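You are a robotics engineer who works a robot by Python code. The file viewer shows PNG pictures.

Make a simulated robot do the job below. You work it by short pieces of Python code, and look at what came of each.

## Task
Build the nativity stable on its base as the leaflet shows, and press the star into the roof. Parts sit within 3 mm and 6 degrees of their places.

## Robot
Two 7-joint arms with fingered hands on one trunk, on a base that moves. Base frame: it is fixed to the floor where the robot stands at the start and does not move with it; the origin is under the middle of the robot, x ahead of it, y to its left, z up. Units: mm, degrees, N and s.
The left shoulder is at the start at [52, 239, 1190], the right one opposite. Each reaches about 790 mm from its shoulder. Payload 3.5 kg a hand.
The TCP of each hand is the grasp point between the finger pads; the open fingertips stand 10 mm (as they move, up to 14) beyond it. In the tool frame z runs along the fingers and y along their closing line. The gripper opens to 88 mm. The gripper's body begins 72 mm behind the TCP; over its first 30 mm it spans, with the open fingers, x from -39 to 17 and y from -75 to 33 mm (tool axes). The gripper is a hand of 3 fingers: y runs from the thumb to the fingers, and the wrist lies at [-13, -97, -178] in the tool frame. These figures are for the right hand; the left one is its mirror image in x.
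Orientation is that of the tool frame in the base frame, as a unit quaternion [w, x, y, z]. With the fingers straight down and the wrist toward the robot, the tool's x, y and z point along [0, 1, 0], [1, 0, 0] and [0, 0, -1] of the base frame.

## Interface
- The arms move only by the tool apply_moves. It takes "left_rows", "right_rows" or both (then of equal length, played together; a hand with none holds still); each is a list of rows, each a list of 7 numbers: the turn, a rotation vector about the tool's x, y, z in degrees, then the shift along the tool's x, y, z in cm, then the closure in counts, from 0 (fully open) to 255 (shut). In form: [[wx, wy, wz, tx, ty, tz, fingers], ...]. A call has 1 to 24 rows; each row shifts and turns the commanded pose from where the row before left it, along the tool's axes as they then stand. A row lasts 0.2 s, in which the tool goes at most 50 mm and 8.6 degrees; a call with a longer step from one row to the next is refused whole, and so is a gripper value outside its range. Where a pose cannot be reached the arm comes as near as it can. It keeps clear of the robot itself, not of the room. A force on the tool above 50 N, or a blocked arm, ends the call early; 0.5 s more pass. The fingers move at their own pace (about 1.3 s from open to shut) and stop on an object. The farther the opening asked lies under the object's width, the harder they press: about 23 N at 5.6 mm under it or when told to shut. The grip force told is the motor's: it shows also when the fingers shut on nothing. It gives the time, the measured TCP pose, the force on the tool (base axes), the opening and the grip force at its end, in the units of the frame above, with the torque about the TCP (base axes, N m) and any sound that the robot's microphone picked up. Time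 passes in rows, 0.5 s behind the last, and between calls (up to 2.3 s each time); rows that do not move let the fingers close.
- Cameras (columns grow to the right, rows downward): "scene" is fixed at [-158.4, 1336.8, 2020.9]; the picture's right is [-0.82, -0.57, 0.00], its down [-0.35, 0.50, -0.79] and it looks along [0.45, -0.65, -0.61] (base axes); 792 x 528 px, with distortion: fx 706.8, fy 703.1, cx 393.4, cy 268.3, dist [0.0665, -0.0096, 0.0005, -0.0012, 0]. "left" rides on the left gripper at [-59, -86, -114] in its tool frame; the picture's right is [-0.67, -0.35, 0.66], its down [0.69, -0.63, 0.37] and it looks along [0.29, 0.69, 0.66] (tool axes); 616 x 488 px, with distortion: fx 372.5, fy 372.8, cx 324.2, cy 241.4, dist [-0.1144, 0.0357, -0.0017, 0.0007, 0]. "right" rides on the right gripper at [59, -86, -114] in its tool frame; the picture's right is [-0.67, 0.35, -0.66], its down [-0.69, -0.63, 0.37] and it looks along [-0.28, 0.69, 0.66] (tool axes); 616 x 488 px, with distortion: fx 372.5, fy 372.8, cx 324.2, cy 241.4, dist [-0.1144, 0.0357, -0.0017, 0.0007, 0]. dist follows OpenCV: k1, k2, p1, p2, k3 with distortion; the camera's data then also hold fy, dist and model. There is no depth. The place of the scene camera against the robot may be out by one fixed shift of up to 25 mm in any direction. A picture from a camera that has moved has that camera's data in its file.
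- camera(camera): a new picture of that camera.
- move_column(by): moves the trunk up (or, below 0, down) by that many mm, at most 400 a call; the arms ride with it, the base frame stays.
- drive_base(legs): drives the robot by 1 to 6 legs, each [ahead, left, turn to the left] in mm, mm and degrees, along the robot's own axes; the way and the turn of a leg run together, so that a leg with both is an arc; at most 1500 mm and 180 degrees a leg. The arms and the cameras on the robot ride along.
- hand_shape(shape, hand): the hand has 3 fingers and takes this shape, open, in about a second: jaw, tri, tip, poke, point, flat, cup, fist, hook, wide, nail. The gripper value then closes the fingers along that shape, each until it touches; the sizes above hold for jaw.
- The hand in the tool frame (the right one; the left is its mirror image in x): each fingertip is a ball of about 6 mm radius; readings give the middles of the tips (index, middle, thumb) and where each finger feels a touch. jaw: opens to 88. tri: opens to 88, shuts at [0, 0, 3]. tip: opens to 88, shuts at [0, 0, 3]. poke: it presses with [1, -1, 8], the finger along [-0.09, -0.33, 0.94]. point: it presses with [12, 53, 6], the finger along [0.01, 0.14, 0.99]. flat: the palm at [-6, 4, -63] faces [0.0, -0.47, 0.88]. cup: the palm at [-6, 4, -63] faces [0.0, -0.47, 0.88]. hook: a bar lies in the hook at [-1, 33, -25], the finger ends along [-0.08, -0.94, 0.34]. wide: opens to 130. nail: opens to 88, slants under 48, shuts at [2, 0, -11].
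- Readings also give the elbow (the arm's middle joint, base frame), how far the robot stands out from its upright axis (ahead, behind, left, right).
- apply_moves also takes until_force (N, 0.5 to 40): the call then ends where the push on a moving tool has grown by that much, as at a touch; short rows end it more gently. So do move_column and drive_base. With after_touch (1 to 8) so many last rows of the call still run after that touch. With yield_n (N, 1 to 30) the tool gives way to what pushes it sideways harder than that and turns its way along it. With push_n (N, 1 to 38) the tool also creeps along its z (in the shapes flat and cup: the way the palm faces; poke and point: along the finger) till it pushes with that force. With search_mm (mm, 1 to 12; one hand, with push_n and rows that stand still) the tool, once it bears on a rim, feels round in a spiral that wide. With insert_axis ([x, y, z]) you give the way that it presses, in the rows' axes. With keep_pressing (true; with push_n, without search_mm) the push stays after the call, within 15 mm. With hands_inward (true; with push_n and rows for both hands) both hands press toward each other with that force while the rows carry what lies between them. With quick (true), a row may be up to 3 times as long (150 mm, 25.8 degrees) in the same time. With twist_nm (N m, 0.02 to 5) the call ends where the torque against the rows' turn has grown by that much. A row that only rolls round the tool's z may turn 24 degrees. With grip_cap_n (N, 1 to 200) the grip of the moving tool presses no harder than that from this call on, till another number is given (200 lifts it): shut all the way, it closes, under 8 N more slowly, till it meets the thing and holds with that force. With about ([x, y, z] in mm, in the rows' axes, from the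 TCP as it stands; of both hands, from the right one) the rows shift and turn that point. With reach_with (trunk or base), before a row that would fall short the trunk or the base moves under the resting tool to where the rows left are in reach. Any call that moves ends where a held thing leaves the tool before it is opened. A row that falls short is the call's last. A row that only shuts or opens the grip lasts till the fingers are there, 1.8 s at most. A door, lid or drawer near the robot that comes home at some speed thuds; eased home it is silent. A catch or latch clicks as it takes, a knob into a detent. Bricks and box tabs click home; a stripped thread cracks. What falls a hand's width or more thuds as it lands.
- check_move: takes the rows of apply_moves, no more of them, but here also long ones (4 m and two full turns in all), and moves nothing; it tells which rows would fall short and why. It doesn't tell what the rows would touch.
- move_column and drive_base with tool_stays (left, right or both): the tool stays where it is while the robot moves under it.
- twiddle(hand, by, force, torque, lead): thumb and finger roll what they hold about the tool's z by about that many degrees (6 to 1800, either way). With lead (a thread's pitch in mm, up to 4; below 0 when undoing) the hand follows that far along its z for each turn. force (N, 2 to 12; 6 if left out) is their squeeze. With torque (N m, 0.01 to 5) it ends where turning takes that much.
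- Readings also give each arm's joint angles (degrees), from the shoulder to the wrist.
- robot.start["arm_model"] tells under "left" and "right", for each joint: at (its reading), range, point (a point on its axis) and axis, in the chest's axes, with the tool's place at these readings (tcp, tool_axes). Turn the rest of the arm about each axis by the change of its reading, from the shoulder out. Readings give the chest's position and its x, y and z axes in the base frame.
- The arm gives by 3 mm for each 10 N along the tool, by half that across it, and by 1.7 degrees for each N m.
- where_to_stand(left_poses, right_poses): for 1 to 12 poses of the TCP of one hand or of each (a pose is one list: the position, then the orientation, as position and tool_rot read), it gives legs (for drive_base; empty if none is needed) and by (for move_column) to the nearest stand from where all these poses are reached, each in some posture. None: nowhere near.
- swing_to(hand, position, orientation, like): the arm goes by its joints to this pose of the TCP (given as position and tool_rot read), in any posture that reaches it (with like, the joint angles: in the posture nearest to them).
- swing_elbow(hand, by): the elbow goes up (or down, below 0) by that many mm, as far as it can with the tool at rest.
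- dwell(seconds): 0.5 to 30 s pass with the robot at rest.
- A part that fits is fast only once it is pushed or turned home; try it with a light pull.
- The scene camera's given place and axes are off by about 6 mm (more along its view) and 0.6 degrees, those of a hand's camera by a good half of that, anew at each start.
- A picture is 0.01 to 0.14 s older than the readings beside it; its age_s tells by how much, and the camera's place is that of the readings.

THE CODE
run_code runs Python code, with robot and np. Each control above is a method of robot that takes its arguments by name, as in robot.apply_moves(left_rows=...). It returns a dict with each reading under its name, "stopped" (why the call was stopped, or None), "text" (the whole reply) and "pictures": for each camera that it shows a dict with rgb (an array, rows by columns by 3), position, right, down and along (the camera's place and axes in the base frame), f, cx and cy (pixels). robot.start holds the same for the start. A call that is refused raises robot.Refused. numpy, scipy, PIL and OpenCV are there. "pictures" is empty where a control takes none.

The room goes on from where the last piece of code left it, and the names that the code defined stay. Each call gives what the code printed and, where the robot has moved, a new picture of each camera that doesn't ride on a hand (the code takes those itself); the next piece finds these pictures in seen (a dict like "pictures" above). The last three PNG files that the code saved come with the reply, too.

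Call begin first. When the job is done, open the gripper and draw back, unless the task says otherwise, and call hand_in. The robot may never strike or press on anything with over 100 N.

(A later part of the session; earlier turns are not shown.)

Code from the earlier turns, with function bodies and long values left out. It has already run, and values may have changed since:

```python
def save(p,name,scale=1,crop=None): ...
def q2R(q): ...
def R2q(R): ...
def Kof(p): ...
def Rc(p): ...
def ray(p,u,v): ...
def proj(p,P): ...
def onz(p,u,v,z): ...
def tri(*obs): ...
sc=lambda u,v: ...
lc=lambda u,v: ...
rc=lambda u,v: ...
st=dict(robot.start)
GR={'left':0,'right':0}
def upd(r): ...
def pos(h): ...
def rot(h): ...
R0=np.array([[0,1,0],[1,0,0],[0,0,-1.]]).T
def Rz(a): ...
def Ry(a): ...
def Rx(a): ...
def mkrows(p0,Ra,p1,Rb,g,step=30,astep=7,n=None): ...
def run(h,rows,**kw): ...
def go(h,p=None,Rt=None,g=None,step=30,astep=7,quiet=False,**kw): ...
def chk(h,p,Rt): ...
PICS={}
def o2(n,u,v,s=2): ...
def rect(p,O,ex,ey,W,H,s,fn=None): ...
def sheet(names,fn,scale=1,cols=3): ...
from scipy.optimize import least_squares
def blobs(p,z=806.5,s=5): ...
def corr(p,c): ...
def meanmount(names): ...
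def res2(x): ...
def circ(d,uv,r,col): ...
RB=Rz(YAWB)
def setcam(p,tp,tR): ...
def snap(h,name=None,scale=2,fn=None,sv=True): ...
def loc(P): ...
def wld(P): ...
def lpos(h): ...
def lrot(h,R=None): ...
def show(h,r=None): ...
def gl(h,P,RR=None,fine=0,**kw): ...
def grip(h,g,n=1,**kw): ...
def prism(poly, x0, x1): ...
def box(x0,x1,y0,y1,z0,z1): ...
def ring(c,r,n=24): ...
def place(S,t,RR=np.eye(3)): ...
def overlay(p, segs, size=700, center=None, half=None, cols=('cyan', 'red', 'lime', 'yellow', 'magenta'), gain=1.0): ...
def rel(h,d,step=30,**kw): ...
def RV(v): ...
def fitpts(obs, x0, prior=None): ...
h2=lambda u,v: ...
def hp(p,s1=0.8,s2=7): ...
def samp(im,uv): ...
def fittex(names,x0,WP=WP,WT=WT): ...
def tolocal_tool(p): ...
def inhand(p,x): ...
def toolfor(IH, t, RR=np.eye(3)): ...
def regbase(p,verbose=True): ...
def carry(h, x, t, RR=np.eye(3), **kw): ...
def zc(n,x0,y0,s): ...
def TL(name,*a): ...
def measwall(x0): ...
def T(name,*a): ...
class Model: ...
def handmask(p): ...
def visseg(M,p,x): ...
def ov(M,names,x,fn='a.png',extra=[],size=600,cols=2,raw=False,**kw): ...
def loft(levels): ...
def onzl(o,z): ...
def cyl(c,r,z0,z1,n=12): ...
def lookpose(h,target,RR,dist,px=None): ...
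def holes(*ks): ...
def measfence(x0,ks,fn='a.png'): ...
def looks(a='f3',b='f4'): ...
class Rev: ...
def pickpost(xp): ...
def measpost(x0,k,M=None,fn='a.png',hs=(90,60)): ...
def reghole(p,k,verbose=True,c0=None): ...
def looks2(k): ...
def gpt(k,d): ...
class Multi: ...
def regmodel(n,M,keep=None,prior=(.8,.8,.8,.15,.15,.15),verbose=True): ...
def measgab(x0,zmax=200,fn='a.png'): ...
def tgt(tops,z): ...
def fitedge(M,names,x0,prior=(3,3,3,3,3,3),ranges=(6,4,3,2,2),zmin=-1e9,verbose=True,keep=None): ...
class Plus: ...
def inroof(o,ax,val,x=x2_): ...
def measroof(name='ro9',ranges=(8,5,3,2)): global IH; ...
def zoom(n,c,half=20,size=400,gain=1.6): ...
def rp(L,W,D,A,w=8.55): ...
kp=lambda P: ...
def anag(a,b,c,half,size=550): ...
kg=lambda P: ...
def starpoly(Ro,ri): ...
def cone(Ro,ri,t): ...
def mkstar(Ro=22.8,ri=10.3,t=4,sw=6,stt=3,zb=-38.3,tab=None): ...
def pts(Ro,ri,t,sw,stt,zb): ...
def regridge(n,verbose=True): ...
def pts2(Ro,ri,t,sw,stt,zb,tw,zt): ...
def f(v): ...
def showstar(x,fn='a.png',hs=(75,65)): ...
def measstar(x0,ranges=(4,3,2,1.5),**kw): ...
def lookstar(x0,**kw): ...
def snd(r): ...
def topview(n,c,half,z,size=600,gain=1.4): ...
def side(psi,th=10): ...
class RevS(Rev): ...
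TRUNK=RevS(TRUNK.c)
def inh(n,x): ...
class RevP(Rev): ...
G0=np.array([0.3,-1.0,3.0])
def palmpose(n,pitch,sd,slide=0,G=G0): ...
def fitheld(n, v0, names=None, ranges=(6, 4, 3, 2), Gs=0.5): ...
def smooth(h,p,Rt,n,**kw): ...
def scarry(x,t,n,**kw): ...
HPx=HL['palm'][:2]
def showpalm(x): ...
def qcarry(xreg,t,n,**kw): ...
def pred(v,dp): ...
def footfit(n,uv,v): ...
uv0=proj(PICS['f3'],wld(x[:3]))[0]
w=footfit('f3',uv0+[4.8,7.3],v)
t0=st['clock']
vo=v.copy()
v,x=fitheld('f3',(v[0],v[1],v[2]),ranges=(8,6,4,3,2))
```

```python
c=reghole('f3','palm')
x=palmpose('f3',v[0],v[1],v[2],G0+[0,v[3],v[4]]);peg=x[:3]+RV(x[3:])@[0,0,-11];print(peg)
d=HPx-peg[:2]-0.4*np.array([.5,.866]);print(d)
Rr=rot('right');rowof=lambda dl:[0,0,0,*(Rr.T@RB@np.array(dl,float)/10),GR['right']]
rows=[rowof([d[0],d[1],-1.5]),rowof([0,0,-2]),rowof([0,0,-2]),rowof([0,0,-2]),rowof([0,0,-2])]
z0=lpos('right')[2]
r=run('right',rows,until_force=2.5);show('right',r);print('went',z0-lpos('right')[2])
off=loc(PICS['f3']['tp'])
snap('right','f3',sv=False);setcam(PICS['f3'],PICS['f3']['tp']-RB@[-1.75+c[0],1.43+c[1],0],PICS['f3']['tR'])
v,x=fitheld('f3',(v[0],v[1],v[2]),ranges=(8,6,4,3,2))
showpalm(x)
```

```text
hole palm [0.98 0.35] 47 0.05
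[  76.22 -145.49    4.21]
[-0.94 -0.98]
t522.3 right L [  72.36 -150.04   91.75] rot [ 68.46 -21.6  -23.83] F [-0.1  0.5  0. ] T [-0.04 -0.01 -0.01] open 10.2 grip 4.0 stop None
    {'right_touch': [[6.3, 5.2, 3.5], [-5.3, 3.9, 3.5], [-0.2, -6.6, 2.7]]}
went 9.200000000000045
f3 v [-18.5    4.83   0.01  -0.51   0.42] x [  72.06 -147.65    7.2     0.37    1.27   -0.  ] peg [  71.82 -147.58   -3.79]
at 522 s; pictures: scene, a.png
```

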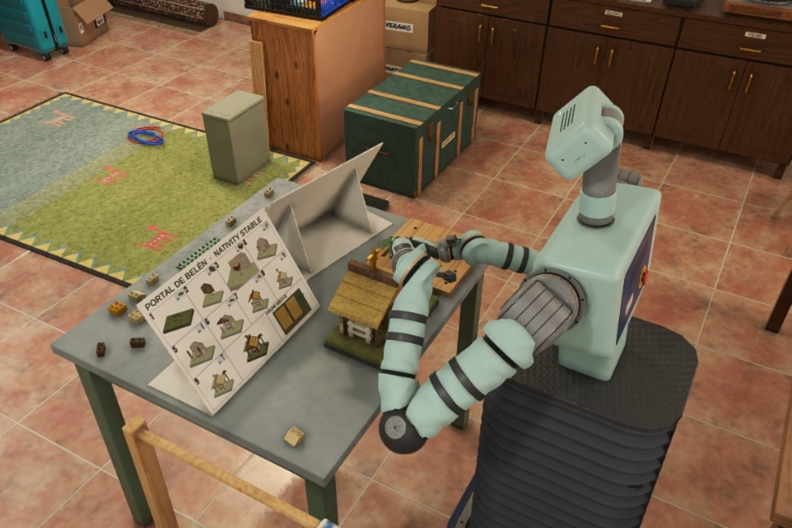

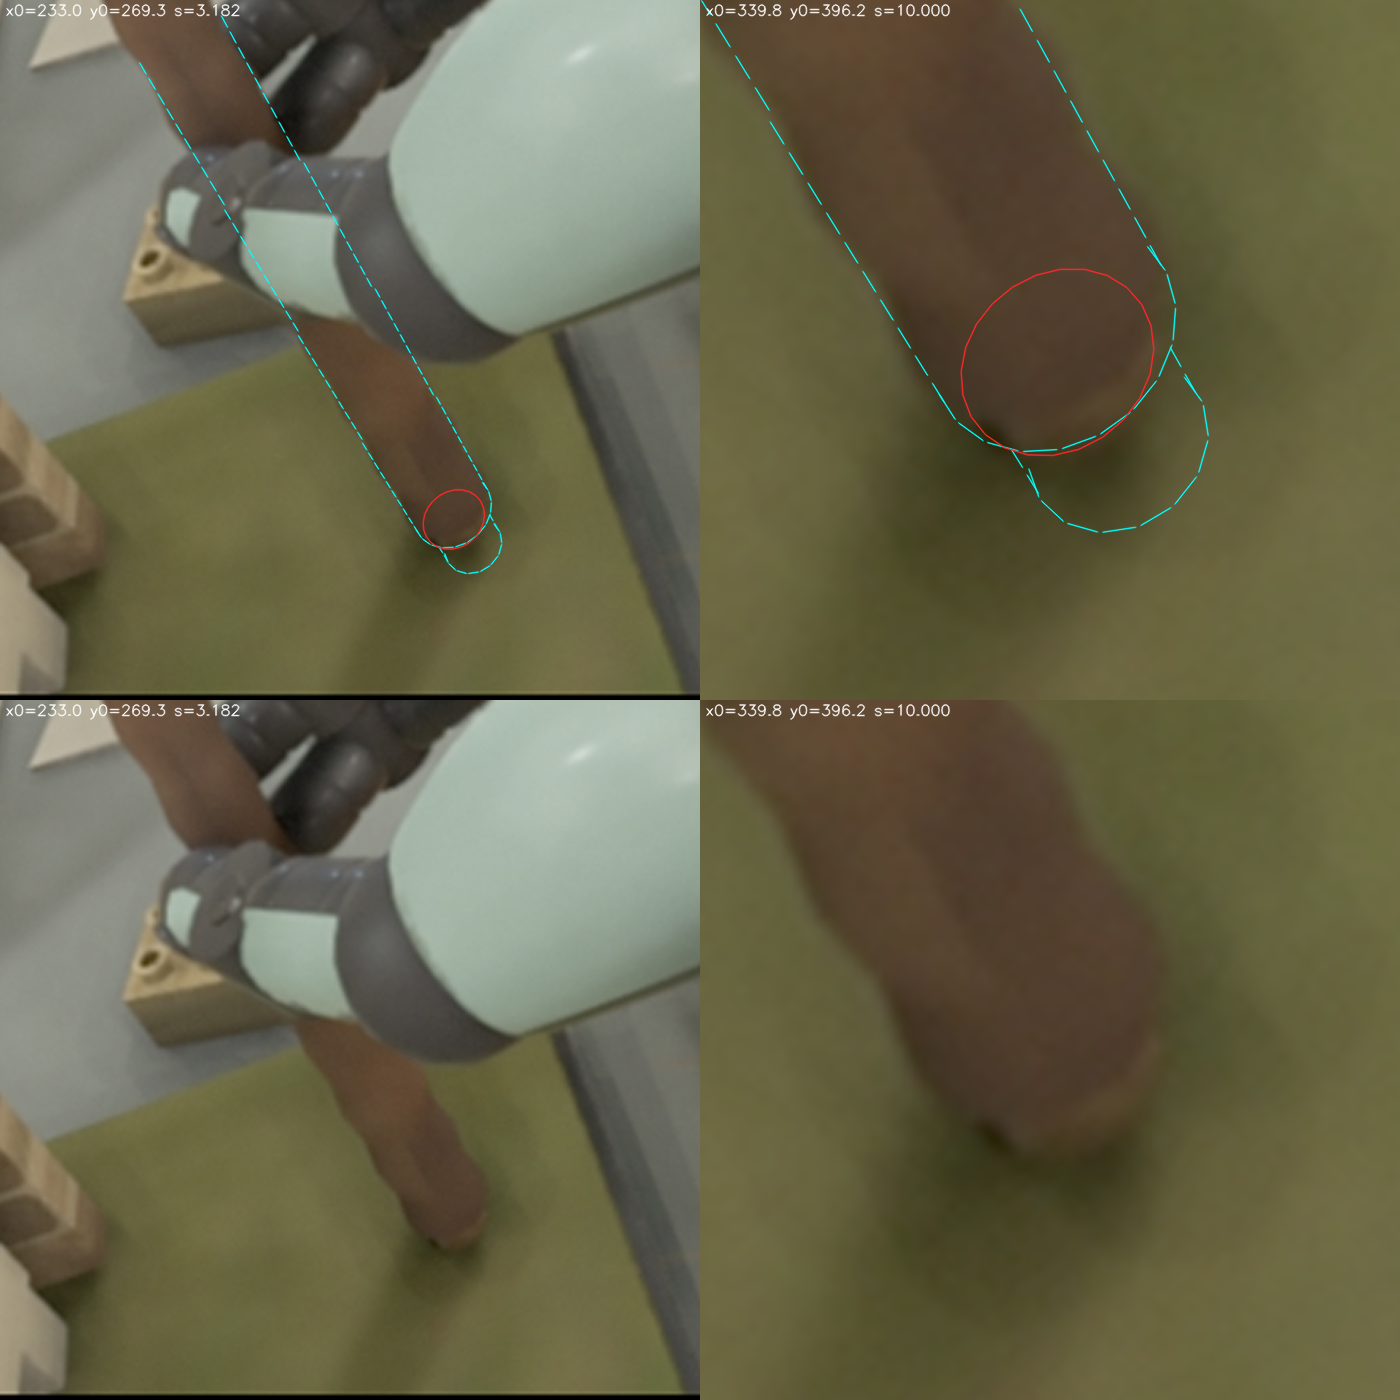

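```python
z0=lpos('right')[2]
r=rel('right',[1.2,0.8,-10],step=1.0,until_force=3);print('went',z0-lpos('right')[2])
snap('right','f3',sv=False);setcam(PICS['f3'],PICS['f3']['tp']-RB@[-1.75+c[0],1.43+c[1],0],PICS['f3']['tR'])
v,x=fitheld('f3',(-19.5,3.6,0),ranges=(5,4,3,2))
showpalm(x)
```

```text
t525.0 right L [  73.7  -148.55   83.45] rot [ 68.46 -21.6  -23.83] F [-0.6  0.9  0.5] T [0.   0.01 0.02] open 8.8 grip 3.8 stop stopped in row 11 (right hand): the force on the tool changed by as much as was asked; the commanded pose now lies on the row's line, as far along as the tool got
    {'right_touch': [[6.8, 5.5, 3.0], [-6.6, 4.0, 4.6], [0.0, -7.0, 3.6]], 'stopped in row 11 (right hand)': "the force on the tool changed by as much as was asked; the commanded pose now lies on the row's line, as far along as the tool got"}
went 8.299999999999955
f3 v [-18.16   5.37   0.01  -0.46   0.36] x [  72.11 -146.21   -1.11    0.33    1.9    -0.  ] peg [  71.74 -146.15  -12.11]
at 525 s; pictures: scene, a.png
```

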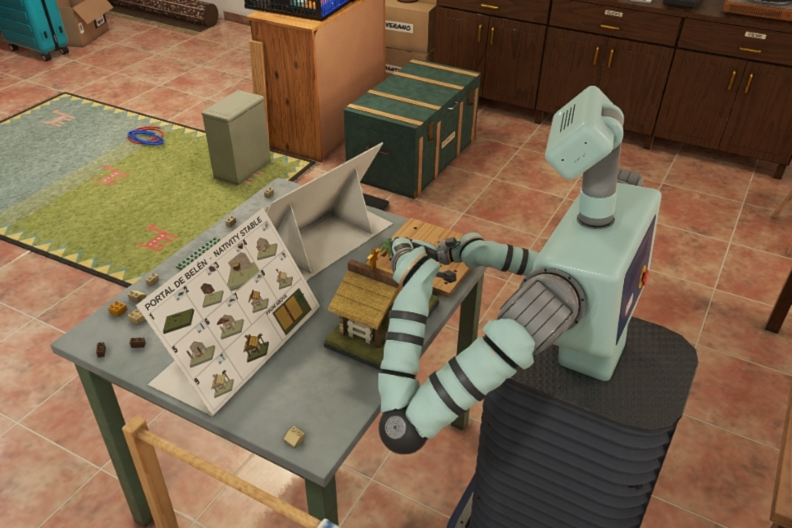

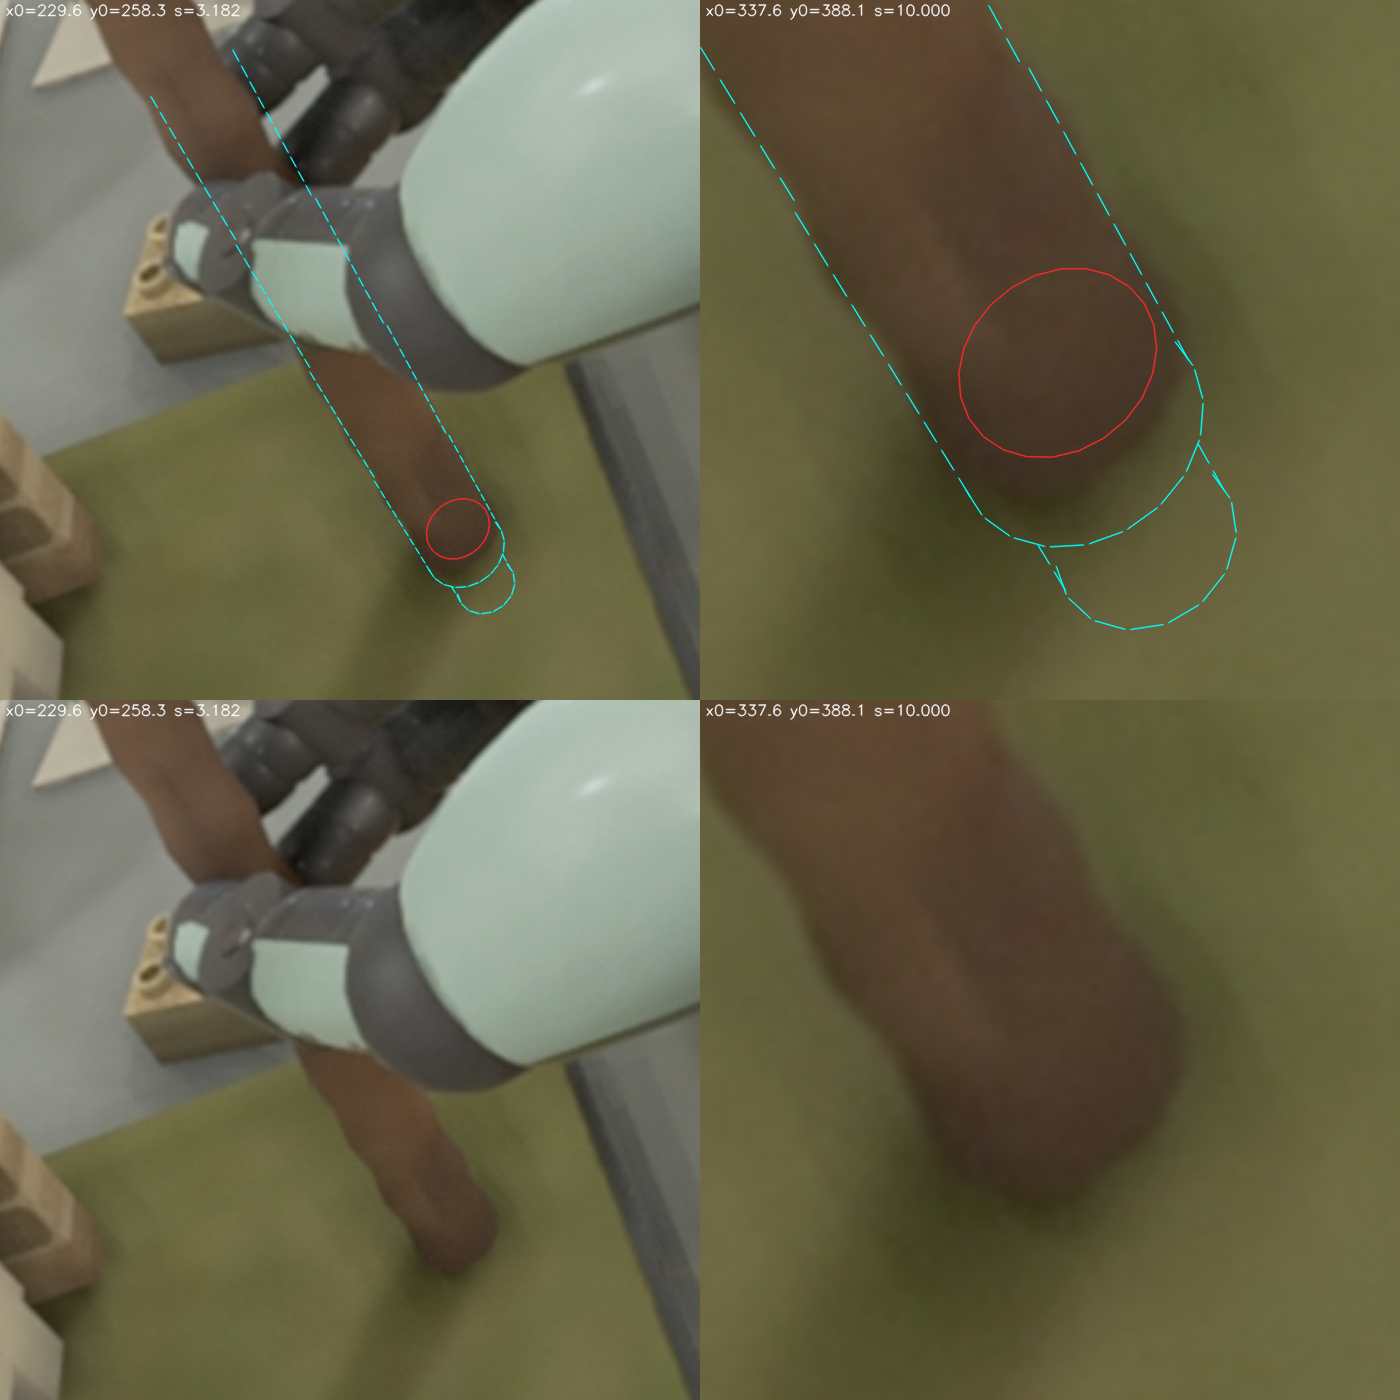

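```python
r=grip('right',150,n=4);print(snd(r))
snap('right','pb0',sv=False)
u60=np.array([.5,.866,0])
r=rel('right',-30*u60,step=5,until_force=3);print(snd(r))
r=rel('right',-45*u60+[0,0,5],step=10,until_force=4);print(snd(r))
snap('right','pb1');snap('left','pb2')
```

```text
t527.1 right L [  73.7  -148.55   83.65] rot [ 68.46 -21.6  -23.83] F [-0.2  0.5 -0.3] T [ 0.01 -0.   -0.02] open 34.9 grip 0.1 stop None
    {'left_mean force': [0.07, 0.07, 0.01], 'right_mean force': [0.06, -0.14, -0.12]}
    tips [[6.7, 24.2, 4.7], [-7.3, 24.1, 4.0], [-0.3, -24.9, 3.0]]
{}
t528.7 right L [  57.89 -174.17   84.05] rot [ 68.46 -21.6  -23.83] F [-0.4  0.   0.4] T [ 0.03  0.03 -0.01] open 34.9 grip 0.0 stop None
{}
t531.0 right L [  35.46 -213.45   90.15] rot [ 68.46 -21.6  -23.83] F [-0.1 -0.3  0.1] T [0.02 0.02 0.01] open 34.9 grip 0.1 stop None
{}
at 531 s; pictures: scene, pb1.png, pb2.png
```

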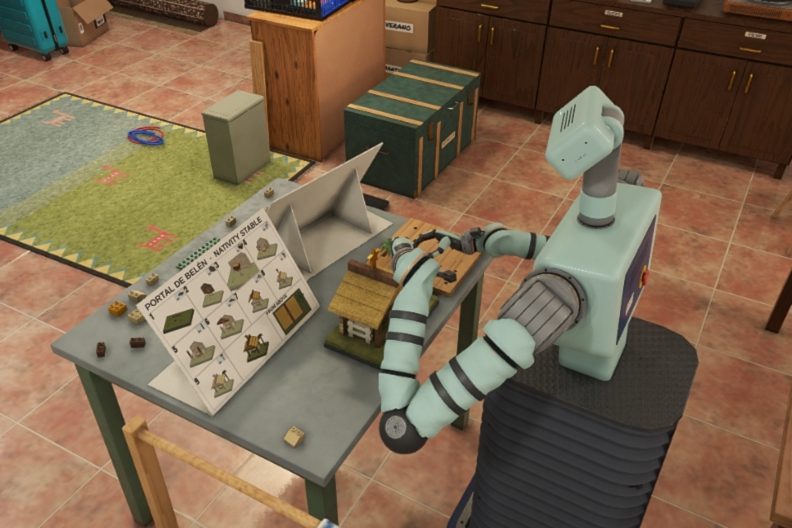

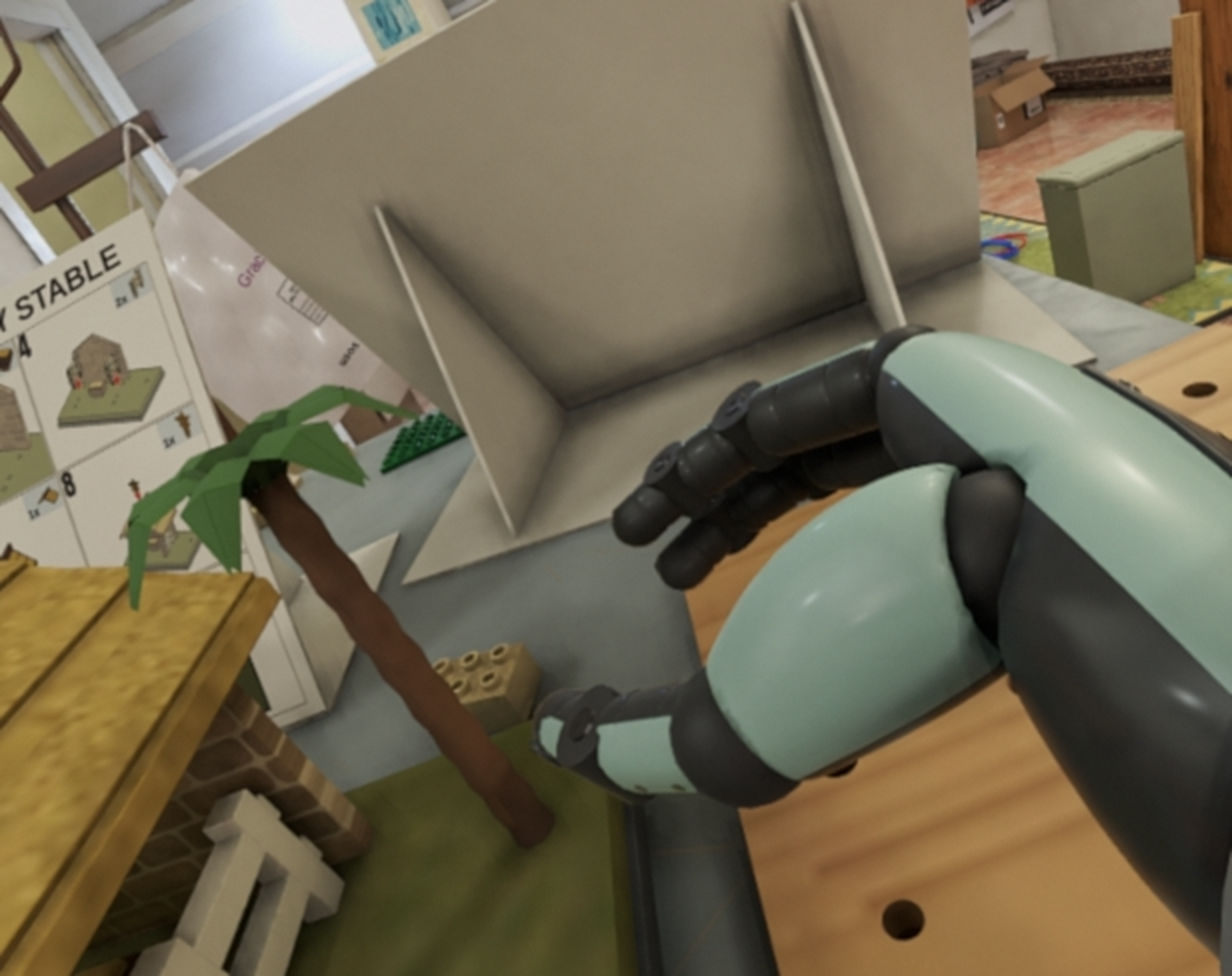

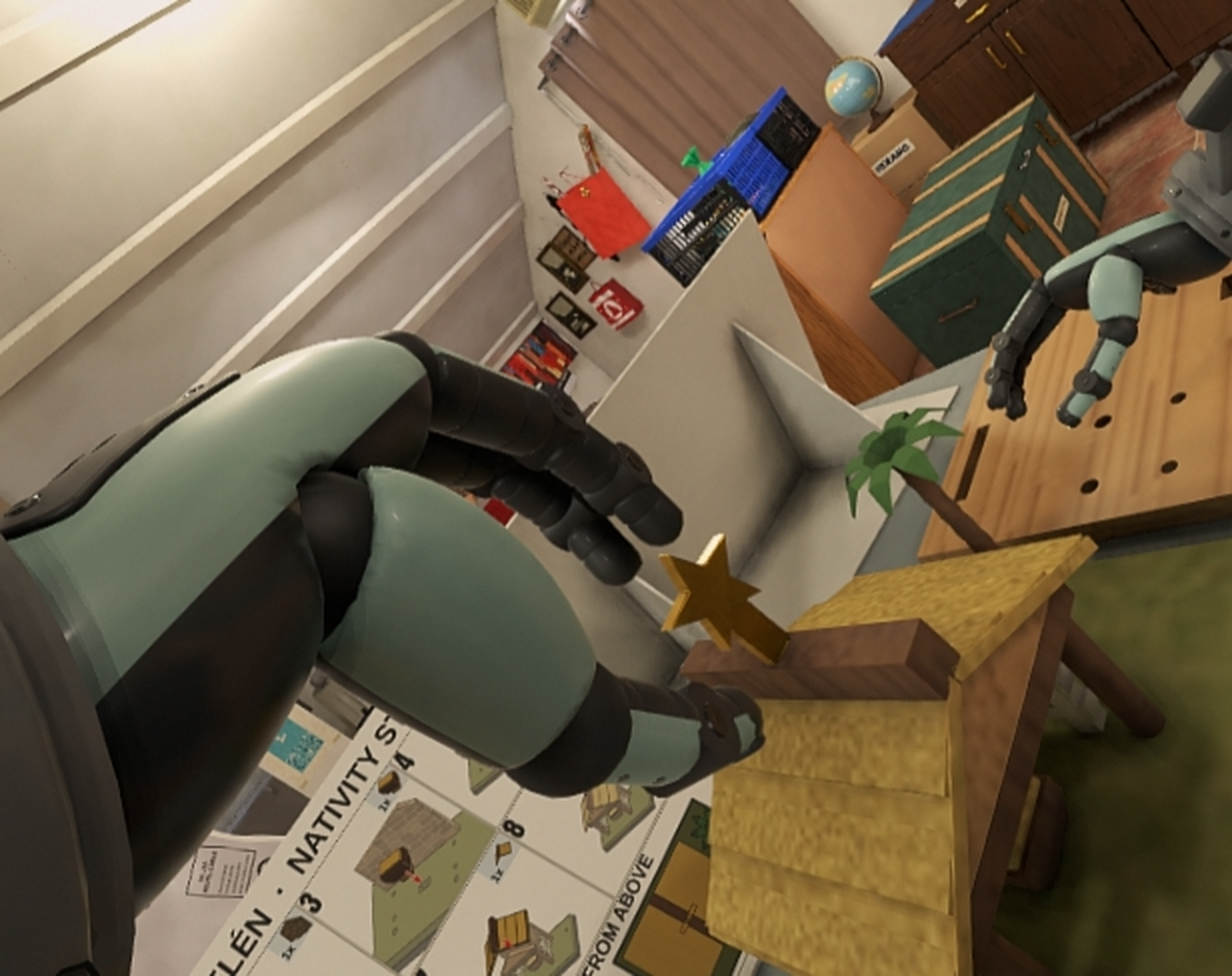

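```python
gl('left',[-10,230,290],Rz(-55)@Ry(-20),step=20)
gl('right',[-5,-260,170],side(50,25),step=15)
RRc=Rz(50)@Ry(-50)
P=lookpose('right',[50,-60,90],RRc,360,px=(150,260));chk('right',wld(P),RB@RRc@R0)
gl('right',P,RRc,step=15,until_force=5)
snap('right','c1')
gl('right',[10,-230,260],Rz(20)@Ry(-20),step=20)
gl('right',[70,-165,260],None,step=20)
snap('right','c2')
snap('left','c3',sv=False)
save(np.hstack([topview('c2',HPx,60,132),PICS['c3']['rgb'][:, :600][np.minimum(np.arange(600),487)]]),'a.png')
```

```text
t533.4 left L [-11.28 230.95 290.25] rot [ -9.62 -18.39 -54.41] F [-0.2 -0.4 -0.5] T [-0.01  0.01  0.02] open 37.1 grip 0.1 stop None
t535.3 right L [  -4.83 -260.71  169.35] rot [ 62.32 -22.79 -35.59] F [-0.1 -0.7  0.2] T [-0.01 -0.04 -0.01] open 34.9 grip 0.1 stop None
cam [-177.29 -327.26  170.71] tcp [ -43.32 -257.27  165.34] dir [ 0.63  0.74 -0.22]
every row is in reach
right fingertips at the last pose, as now bent (base frame): [[539.0, 31.0, 985.0], [551.0, 22.0, 985.0], [526.0, 0.0, 948.0]]
t538.5 right L [ -43.18 -257.33  165.75] rot [ 21.69 -46.43  46.69] F [0.  0.1 0. ] T [ 0.03 -0.03  0.  ] open 34.9 grip 0.1 stop None
t540.1 right L [   9.93 -228.68  260.25] rot [  3.4  -19.64  19.97] F [-0.5 -0.8 -0.4] T [-0.04  0.    0.  ] open 35.0 grip 0.1 stop None
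t541.7 right L [  68.99 -163.3   259.15] rot [ 0.32 -0.18  0.08] F [-0.6  1.2  0.2] T [ 0.06 -0.01  0.01] open 35.0 grip 0.0 stop None
at 542 s; pictures: scene, c1.png, c2.png, a.png
```

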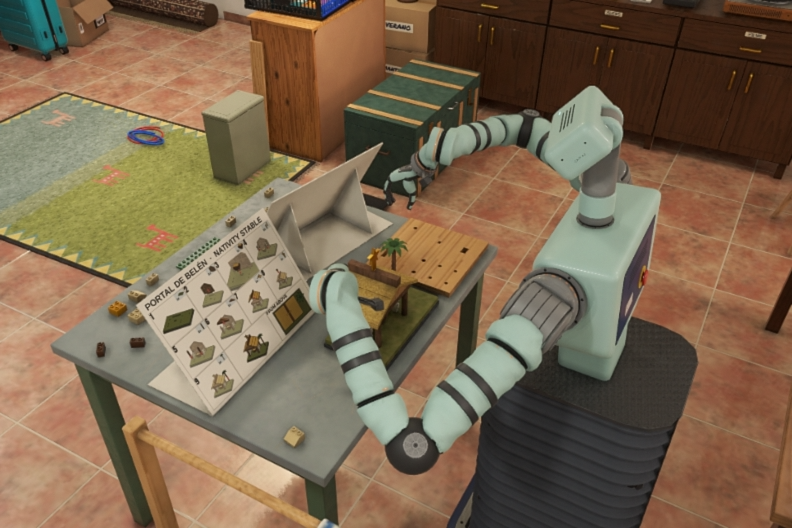

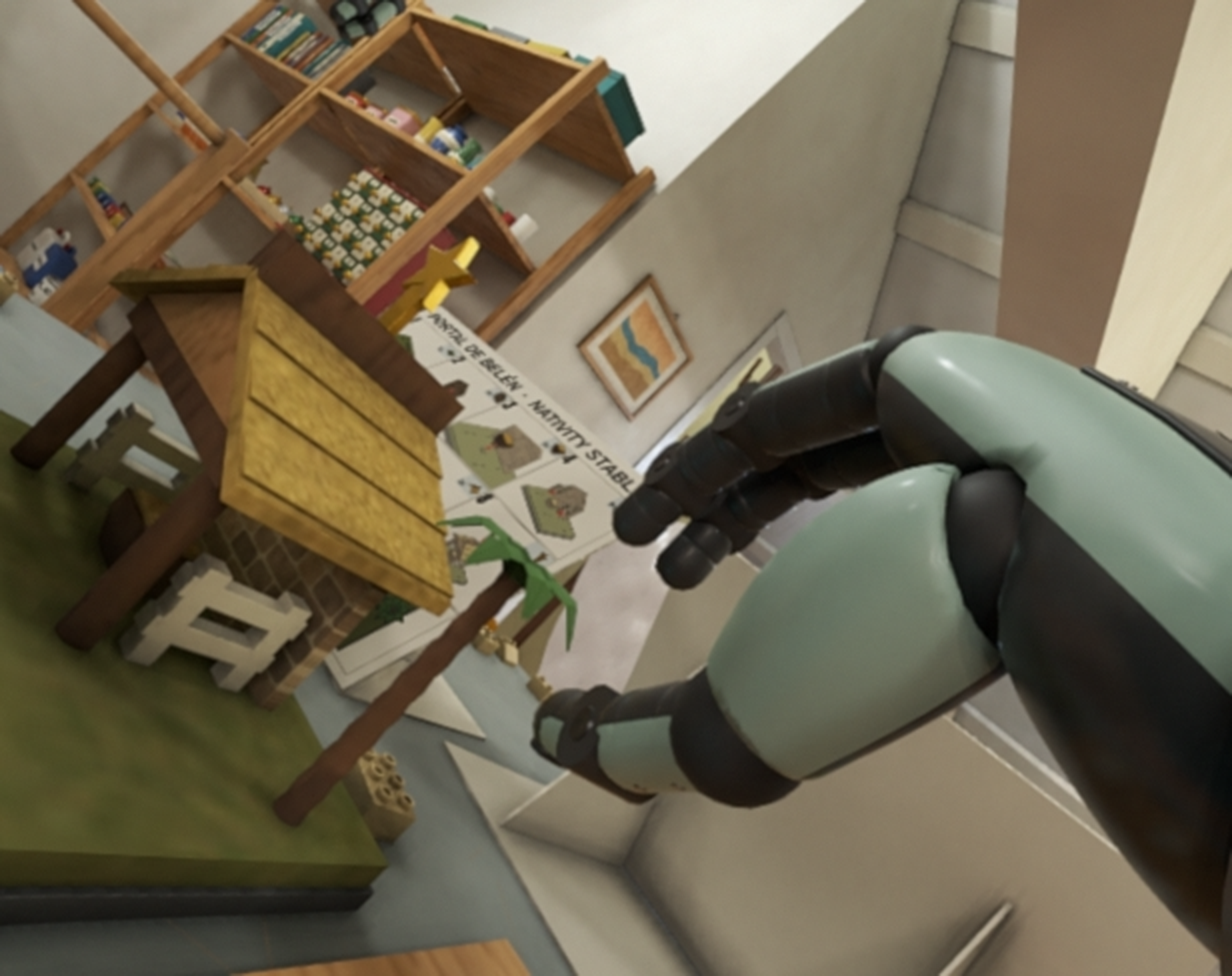

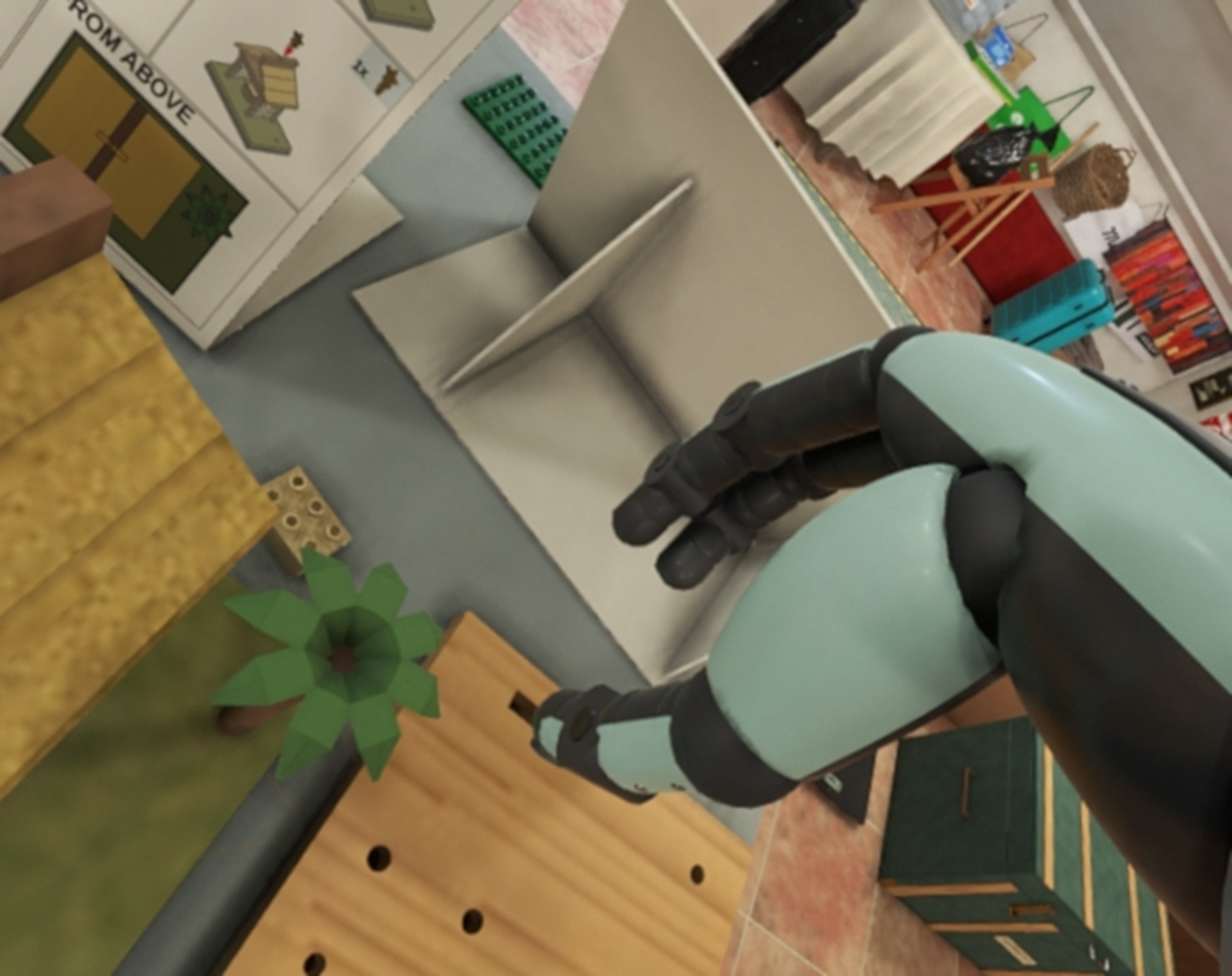

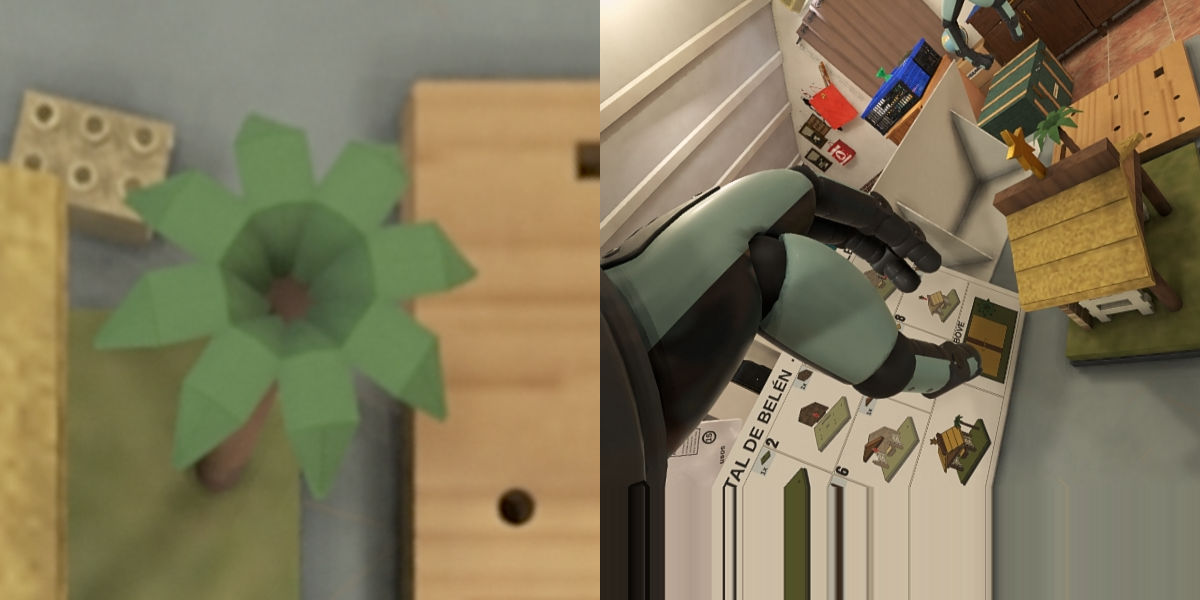

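```python
def tipfit(obs,x0,free=(0,1,2,3,4)):
    # x = cx,cy,ztip,R,yaw ; each observed tip is matched with the nearest model tip
    x0=np.array(x0,float)
    def tips(x): a=np.radians(x[4]+45*np.arange(8));return np.c_[x[0]+x[3]*np.cos(a),x[1]+x[3]*np.sin(a),np.full(8,x[2])]
    def f(y):
        x=x0.copy();x[list(free)]=y;o=[]
        for n,u,v in obs:
            d=proj(PICS[n],wld(tips(x)))-[u/2-.25,v/2-.25];o+=list(d[np.argmin((d**2).sum(1))])
        return np.array(o)
    s=least_squares(f,x0[list(free)]);x=x0.copy();x[list(free)]=s.x;print('tips',x,np.abs(s.fun).max().round(1));return x
oc2=[('c2',u,v) for u,v in((224,603),(212,703),(275,779),(374,782),(439,716),(303,547))]
opb=[('pb1',u,v) for u,v in((135,608),(236,571),(366,486),(419,416))]
tipfit(oc2+opb,[75.5,-146.1,128,39,11]);tipfit(opb,[75.5,-146.1,128,39,11],free=(0,1,2,4))
tipfit([('pa1',u,v) for u,v in((285,583),(253,682),(305,773),(404,795),(477,741),(369,543))]+[('pa4',u,v) for u,v in((191,630),(272,590),(410,478),(481,388))],[160.5,-429.4,121,39,0])
xp_=fitedge(TRUNK,['pb1','c1','pb2'],[*HPx,0,0,0,0],prior=(2,2,2,2,2,.01))
for psi in(88,60): chk('right',wld([*HPx,80]),RB@side(psi,5)@R0)
```

```text
tips [  73.66 -143.67  132.38   38.81   10.63] 2.1
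tips [  74.89 -143.73  132.28   39.      9.71] 1.5
tips [ 160.59 -429.2   122.93   38.97   -0.21] 1.7
edge [  75.52 -144.16    0.33   -0.36   -0.47    0.  ] n [91, 102, 69] mad 0.76
every row is in reach
right fingertips at the last pose, as now bent (base frame): [[667.0, 135.0, 891.0], [667.0, 134.0, 876.0], [618.0, 131.0, 884.0]]
every row is in reach
right fingertips at the last pose, as now bent (base frame): [[667.0, 123.0, 891.0], [667.0, 122.0, 876.0], [622.0, 143.0, 884.0]]
at 542 s; pictures: scene
```

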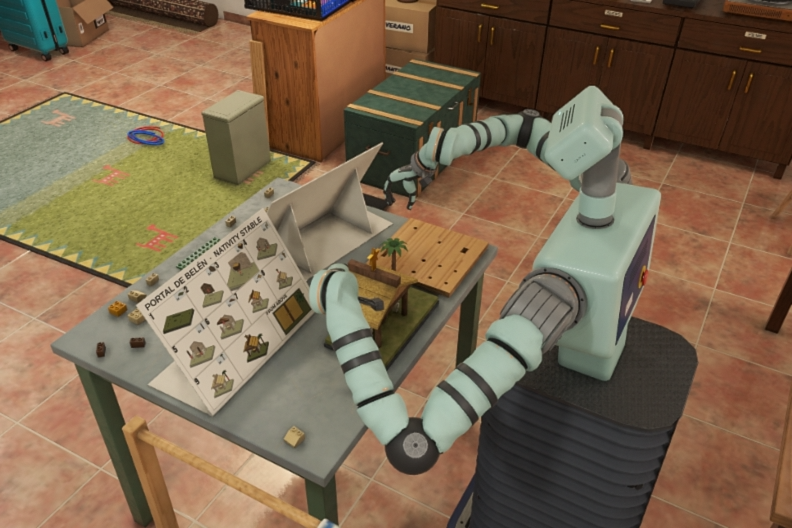

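```python
uv_=lambda a:np.array([np.cos(np.radians(a)),np.sin(np.radians(a)),0])
TP=np.array([74.8,-144.3,80])
gl('right',[55,-260,220],side(70,45),step=20)
gl('right',[65,-250,130],side(86,8),step=15)
print(st['right_joint angles'],loc(np.array(st['right_elbow'])))
gl('right',TP-65*uv_(88),side(88,4),step=10,until_force=4)
gl('right',TP-25*uv_(88),side(88,4),step=8,until_force=3)
print(st['right_joint angles'],loc(np.array(st['right_elbow'])))
snap('right','d1')
xp_=fitedge(TRUNK,['d1'],[74.8,-144.3,0.2,0,0,0],prior=(2,2,.7,.5,.5,.01))
ov(TRUNK,['d1'],xp_,raw=True,gain=1.4)
```

```text
t543.7 right L [  54.89 -260.84  219.25] rot [ 44.2   -8.04 -19.02] F [-0.6 -0.6  0. ] T [ 0.03 -0.02 -0.01] open 35.0 grip 0.0 stop None
t545.8 right L [  64.23 -250.42  130.05] rot [81.99 -2.71 -2.99] F [ 0.6 -0.9 -0.1] T [0.01 0.03 0.  ] open 35.0 grip 0.1 stop None
[52.4, 72.2, -83.8, 91.7, 43.6, 40.3, 93.8] [-240.49 -524.98  329.15]
t548.9 right L [  72.3  -207.76   81.45] rot [86.27 -1.55 -1.72] F [ 0.6 -0.5  0. ] T [ 0.03  0.02 -0.02] open 35.0 grip 0.0 stop None
t550.8 right L [  75.42 -171.19   79.15] rot [86.16 -1.46 -1.81] F [ 0.5 -0.1  0.1] T [ 0.01  0.01 -0.04] open 35.0 grip 0.2 stop None
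[48.7, 55.8, -80.9, 82.3, 45.0, 40.0, 88.3] [-212.49 -478.25  259.75]
edge [  74.4  -145.17    0.09    0.06    0.09   -0.  ] n [68] mad 0.39
at 551 s; pictures: scene, d1.png, a.png
```

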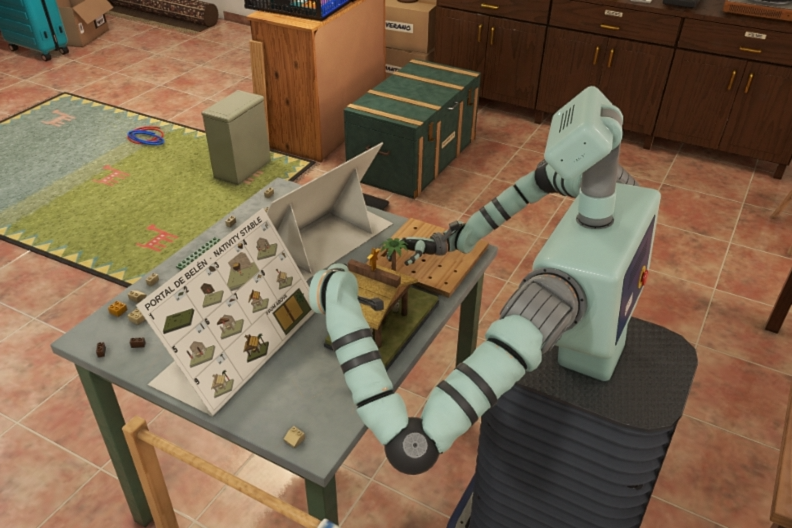

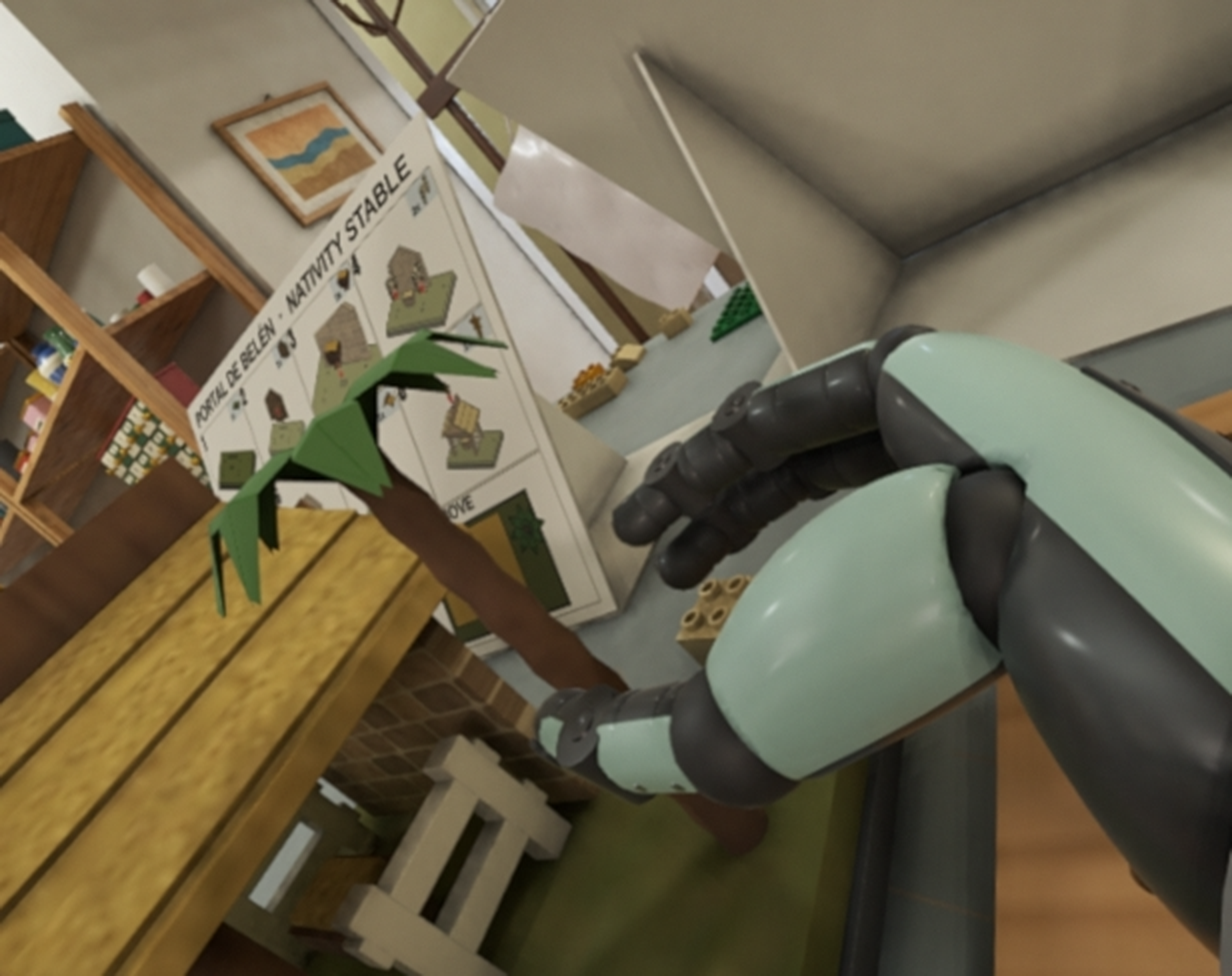

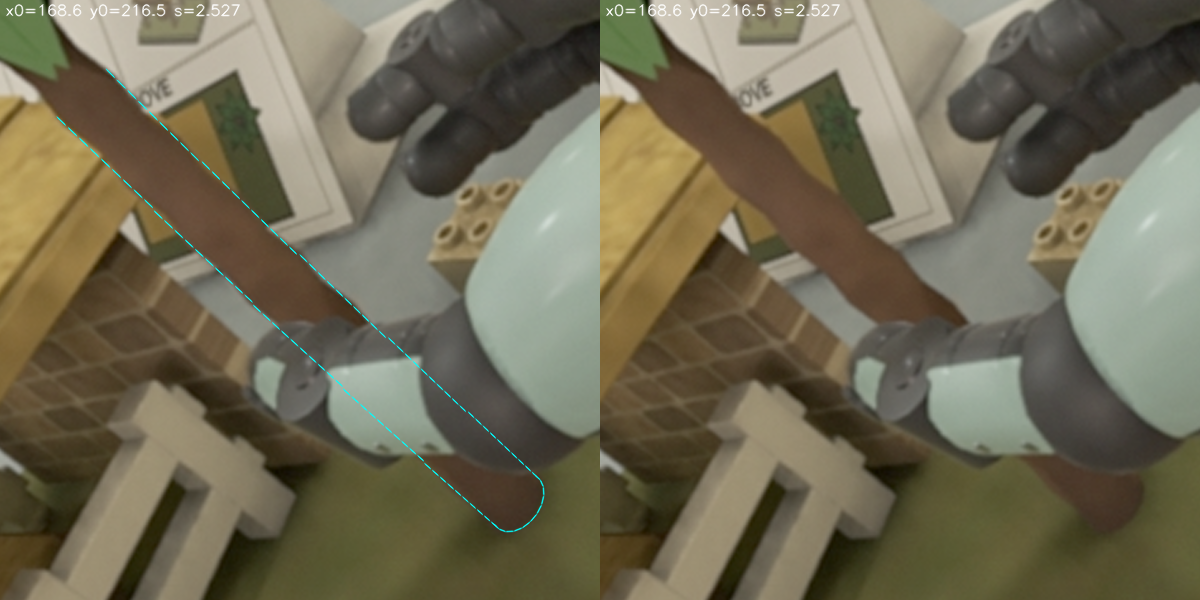

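```python
GG=np.array([0,-0.8,2.6])
def centre(psi,trunk,th=4):
    RRs=side(psi,th);Rt=RRs@R0;tg=np.array([*trunk[:2],80])-Rt@GG
    gl('right',tg,RRs,step=5,astep=5,until_force=3)
    for i in range(2):
        snap('right','d2',sv=False)
        xq=fitedge(TRUNK,['d2'],[*trunk[:2],0.1,0,0,0],prior=(1.5,1.5,.5,.4,.4,.01),ranges=(4,3,2))
        t,Rt_=tolocal_tool(PICS['d2']);a=xq[:3]+RV(xq[3:])@[0,0,80];e=a-(t+Rt_@GG);print('err',e)
        if np.abs(e[:2]).max()<1.0: break
        rel('right',[.7*e[0],.7*e[1],0],step=1,until_force=3)
def stroke(ang):
    grip('right',255,n=5,grip_cap_n=4)
    piv=pos('right')+rot('right')@GG;n=max(2,int(abs(ang)/2.5));p0,Ra=pos('right'),rot('right');rows=[]
    for i in range(n):
        A=Rz(ang*i/n);B=Rz(ang*(i+1)/n)
        rows+=mkrows(piv+A@(p0-piv),A@Ra,piv+B@(p0-piv),B@Ra,GR['right'],n=1)
    r=run('right',rows,until_force=3);show('right',r)
    r=grip('right',160,n=3);print(snd(r))
centre(88,[74.5,-145.2])
ov(TRUNK,['d2'],np.array([74.5,-145.2,0.1,0,0,0]),raw=True,gain=1.4)
```

```text
t552.1 right L [  75.97 -148.95   80.55] rot [85.63 -1.71 -1.65] F [0.8 0.2 0.4] T [ 0.01 -0.01 -0.01] open 35.0 grip 0.0 stop None
edge [  74.25 -145.02    0.11    0.04    0.05   -0.  ] n [67] mad 0.52
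err [-0.55  0.61  0.64]
at 552 s; pictures: scene, a.png
```

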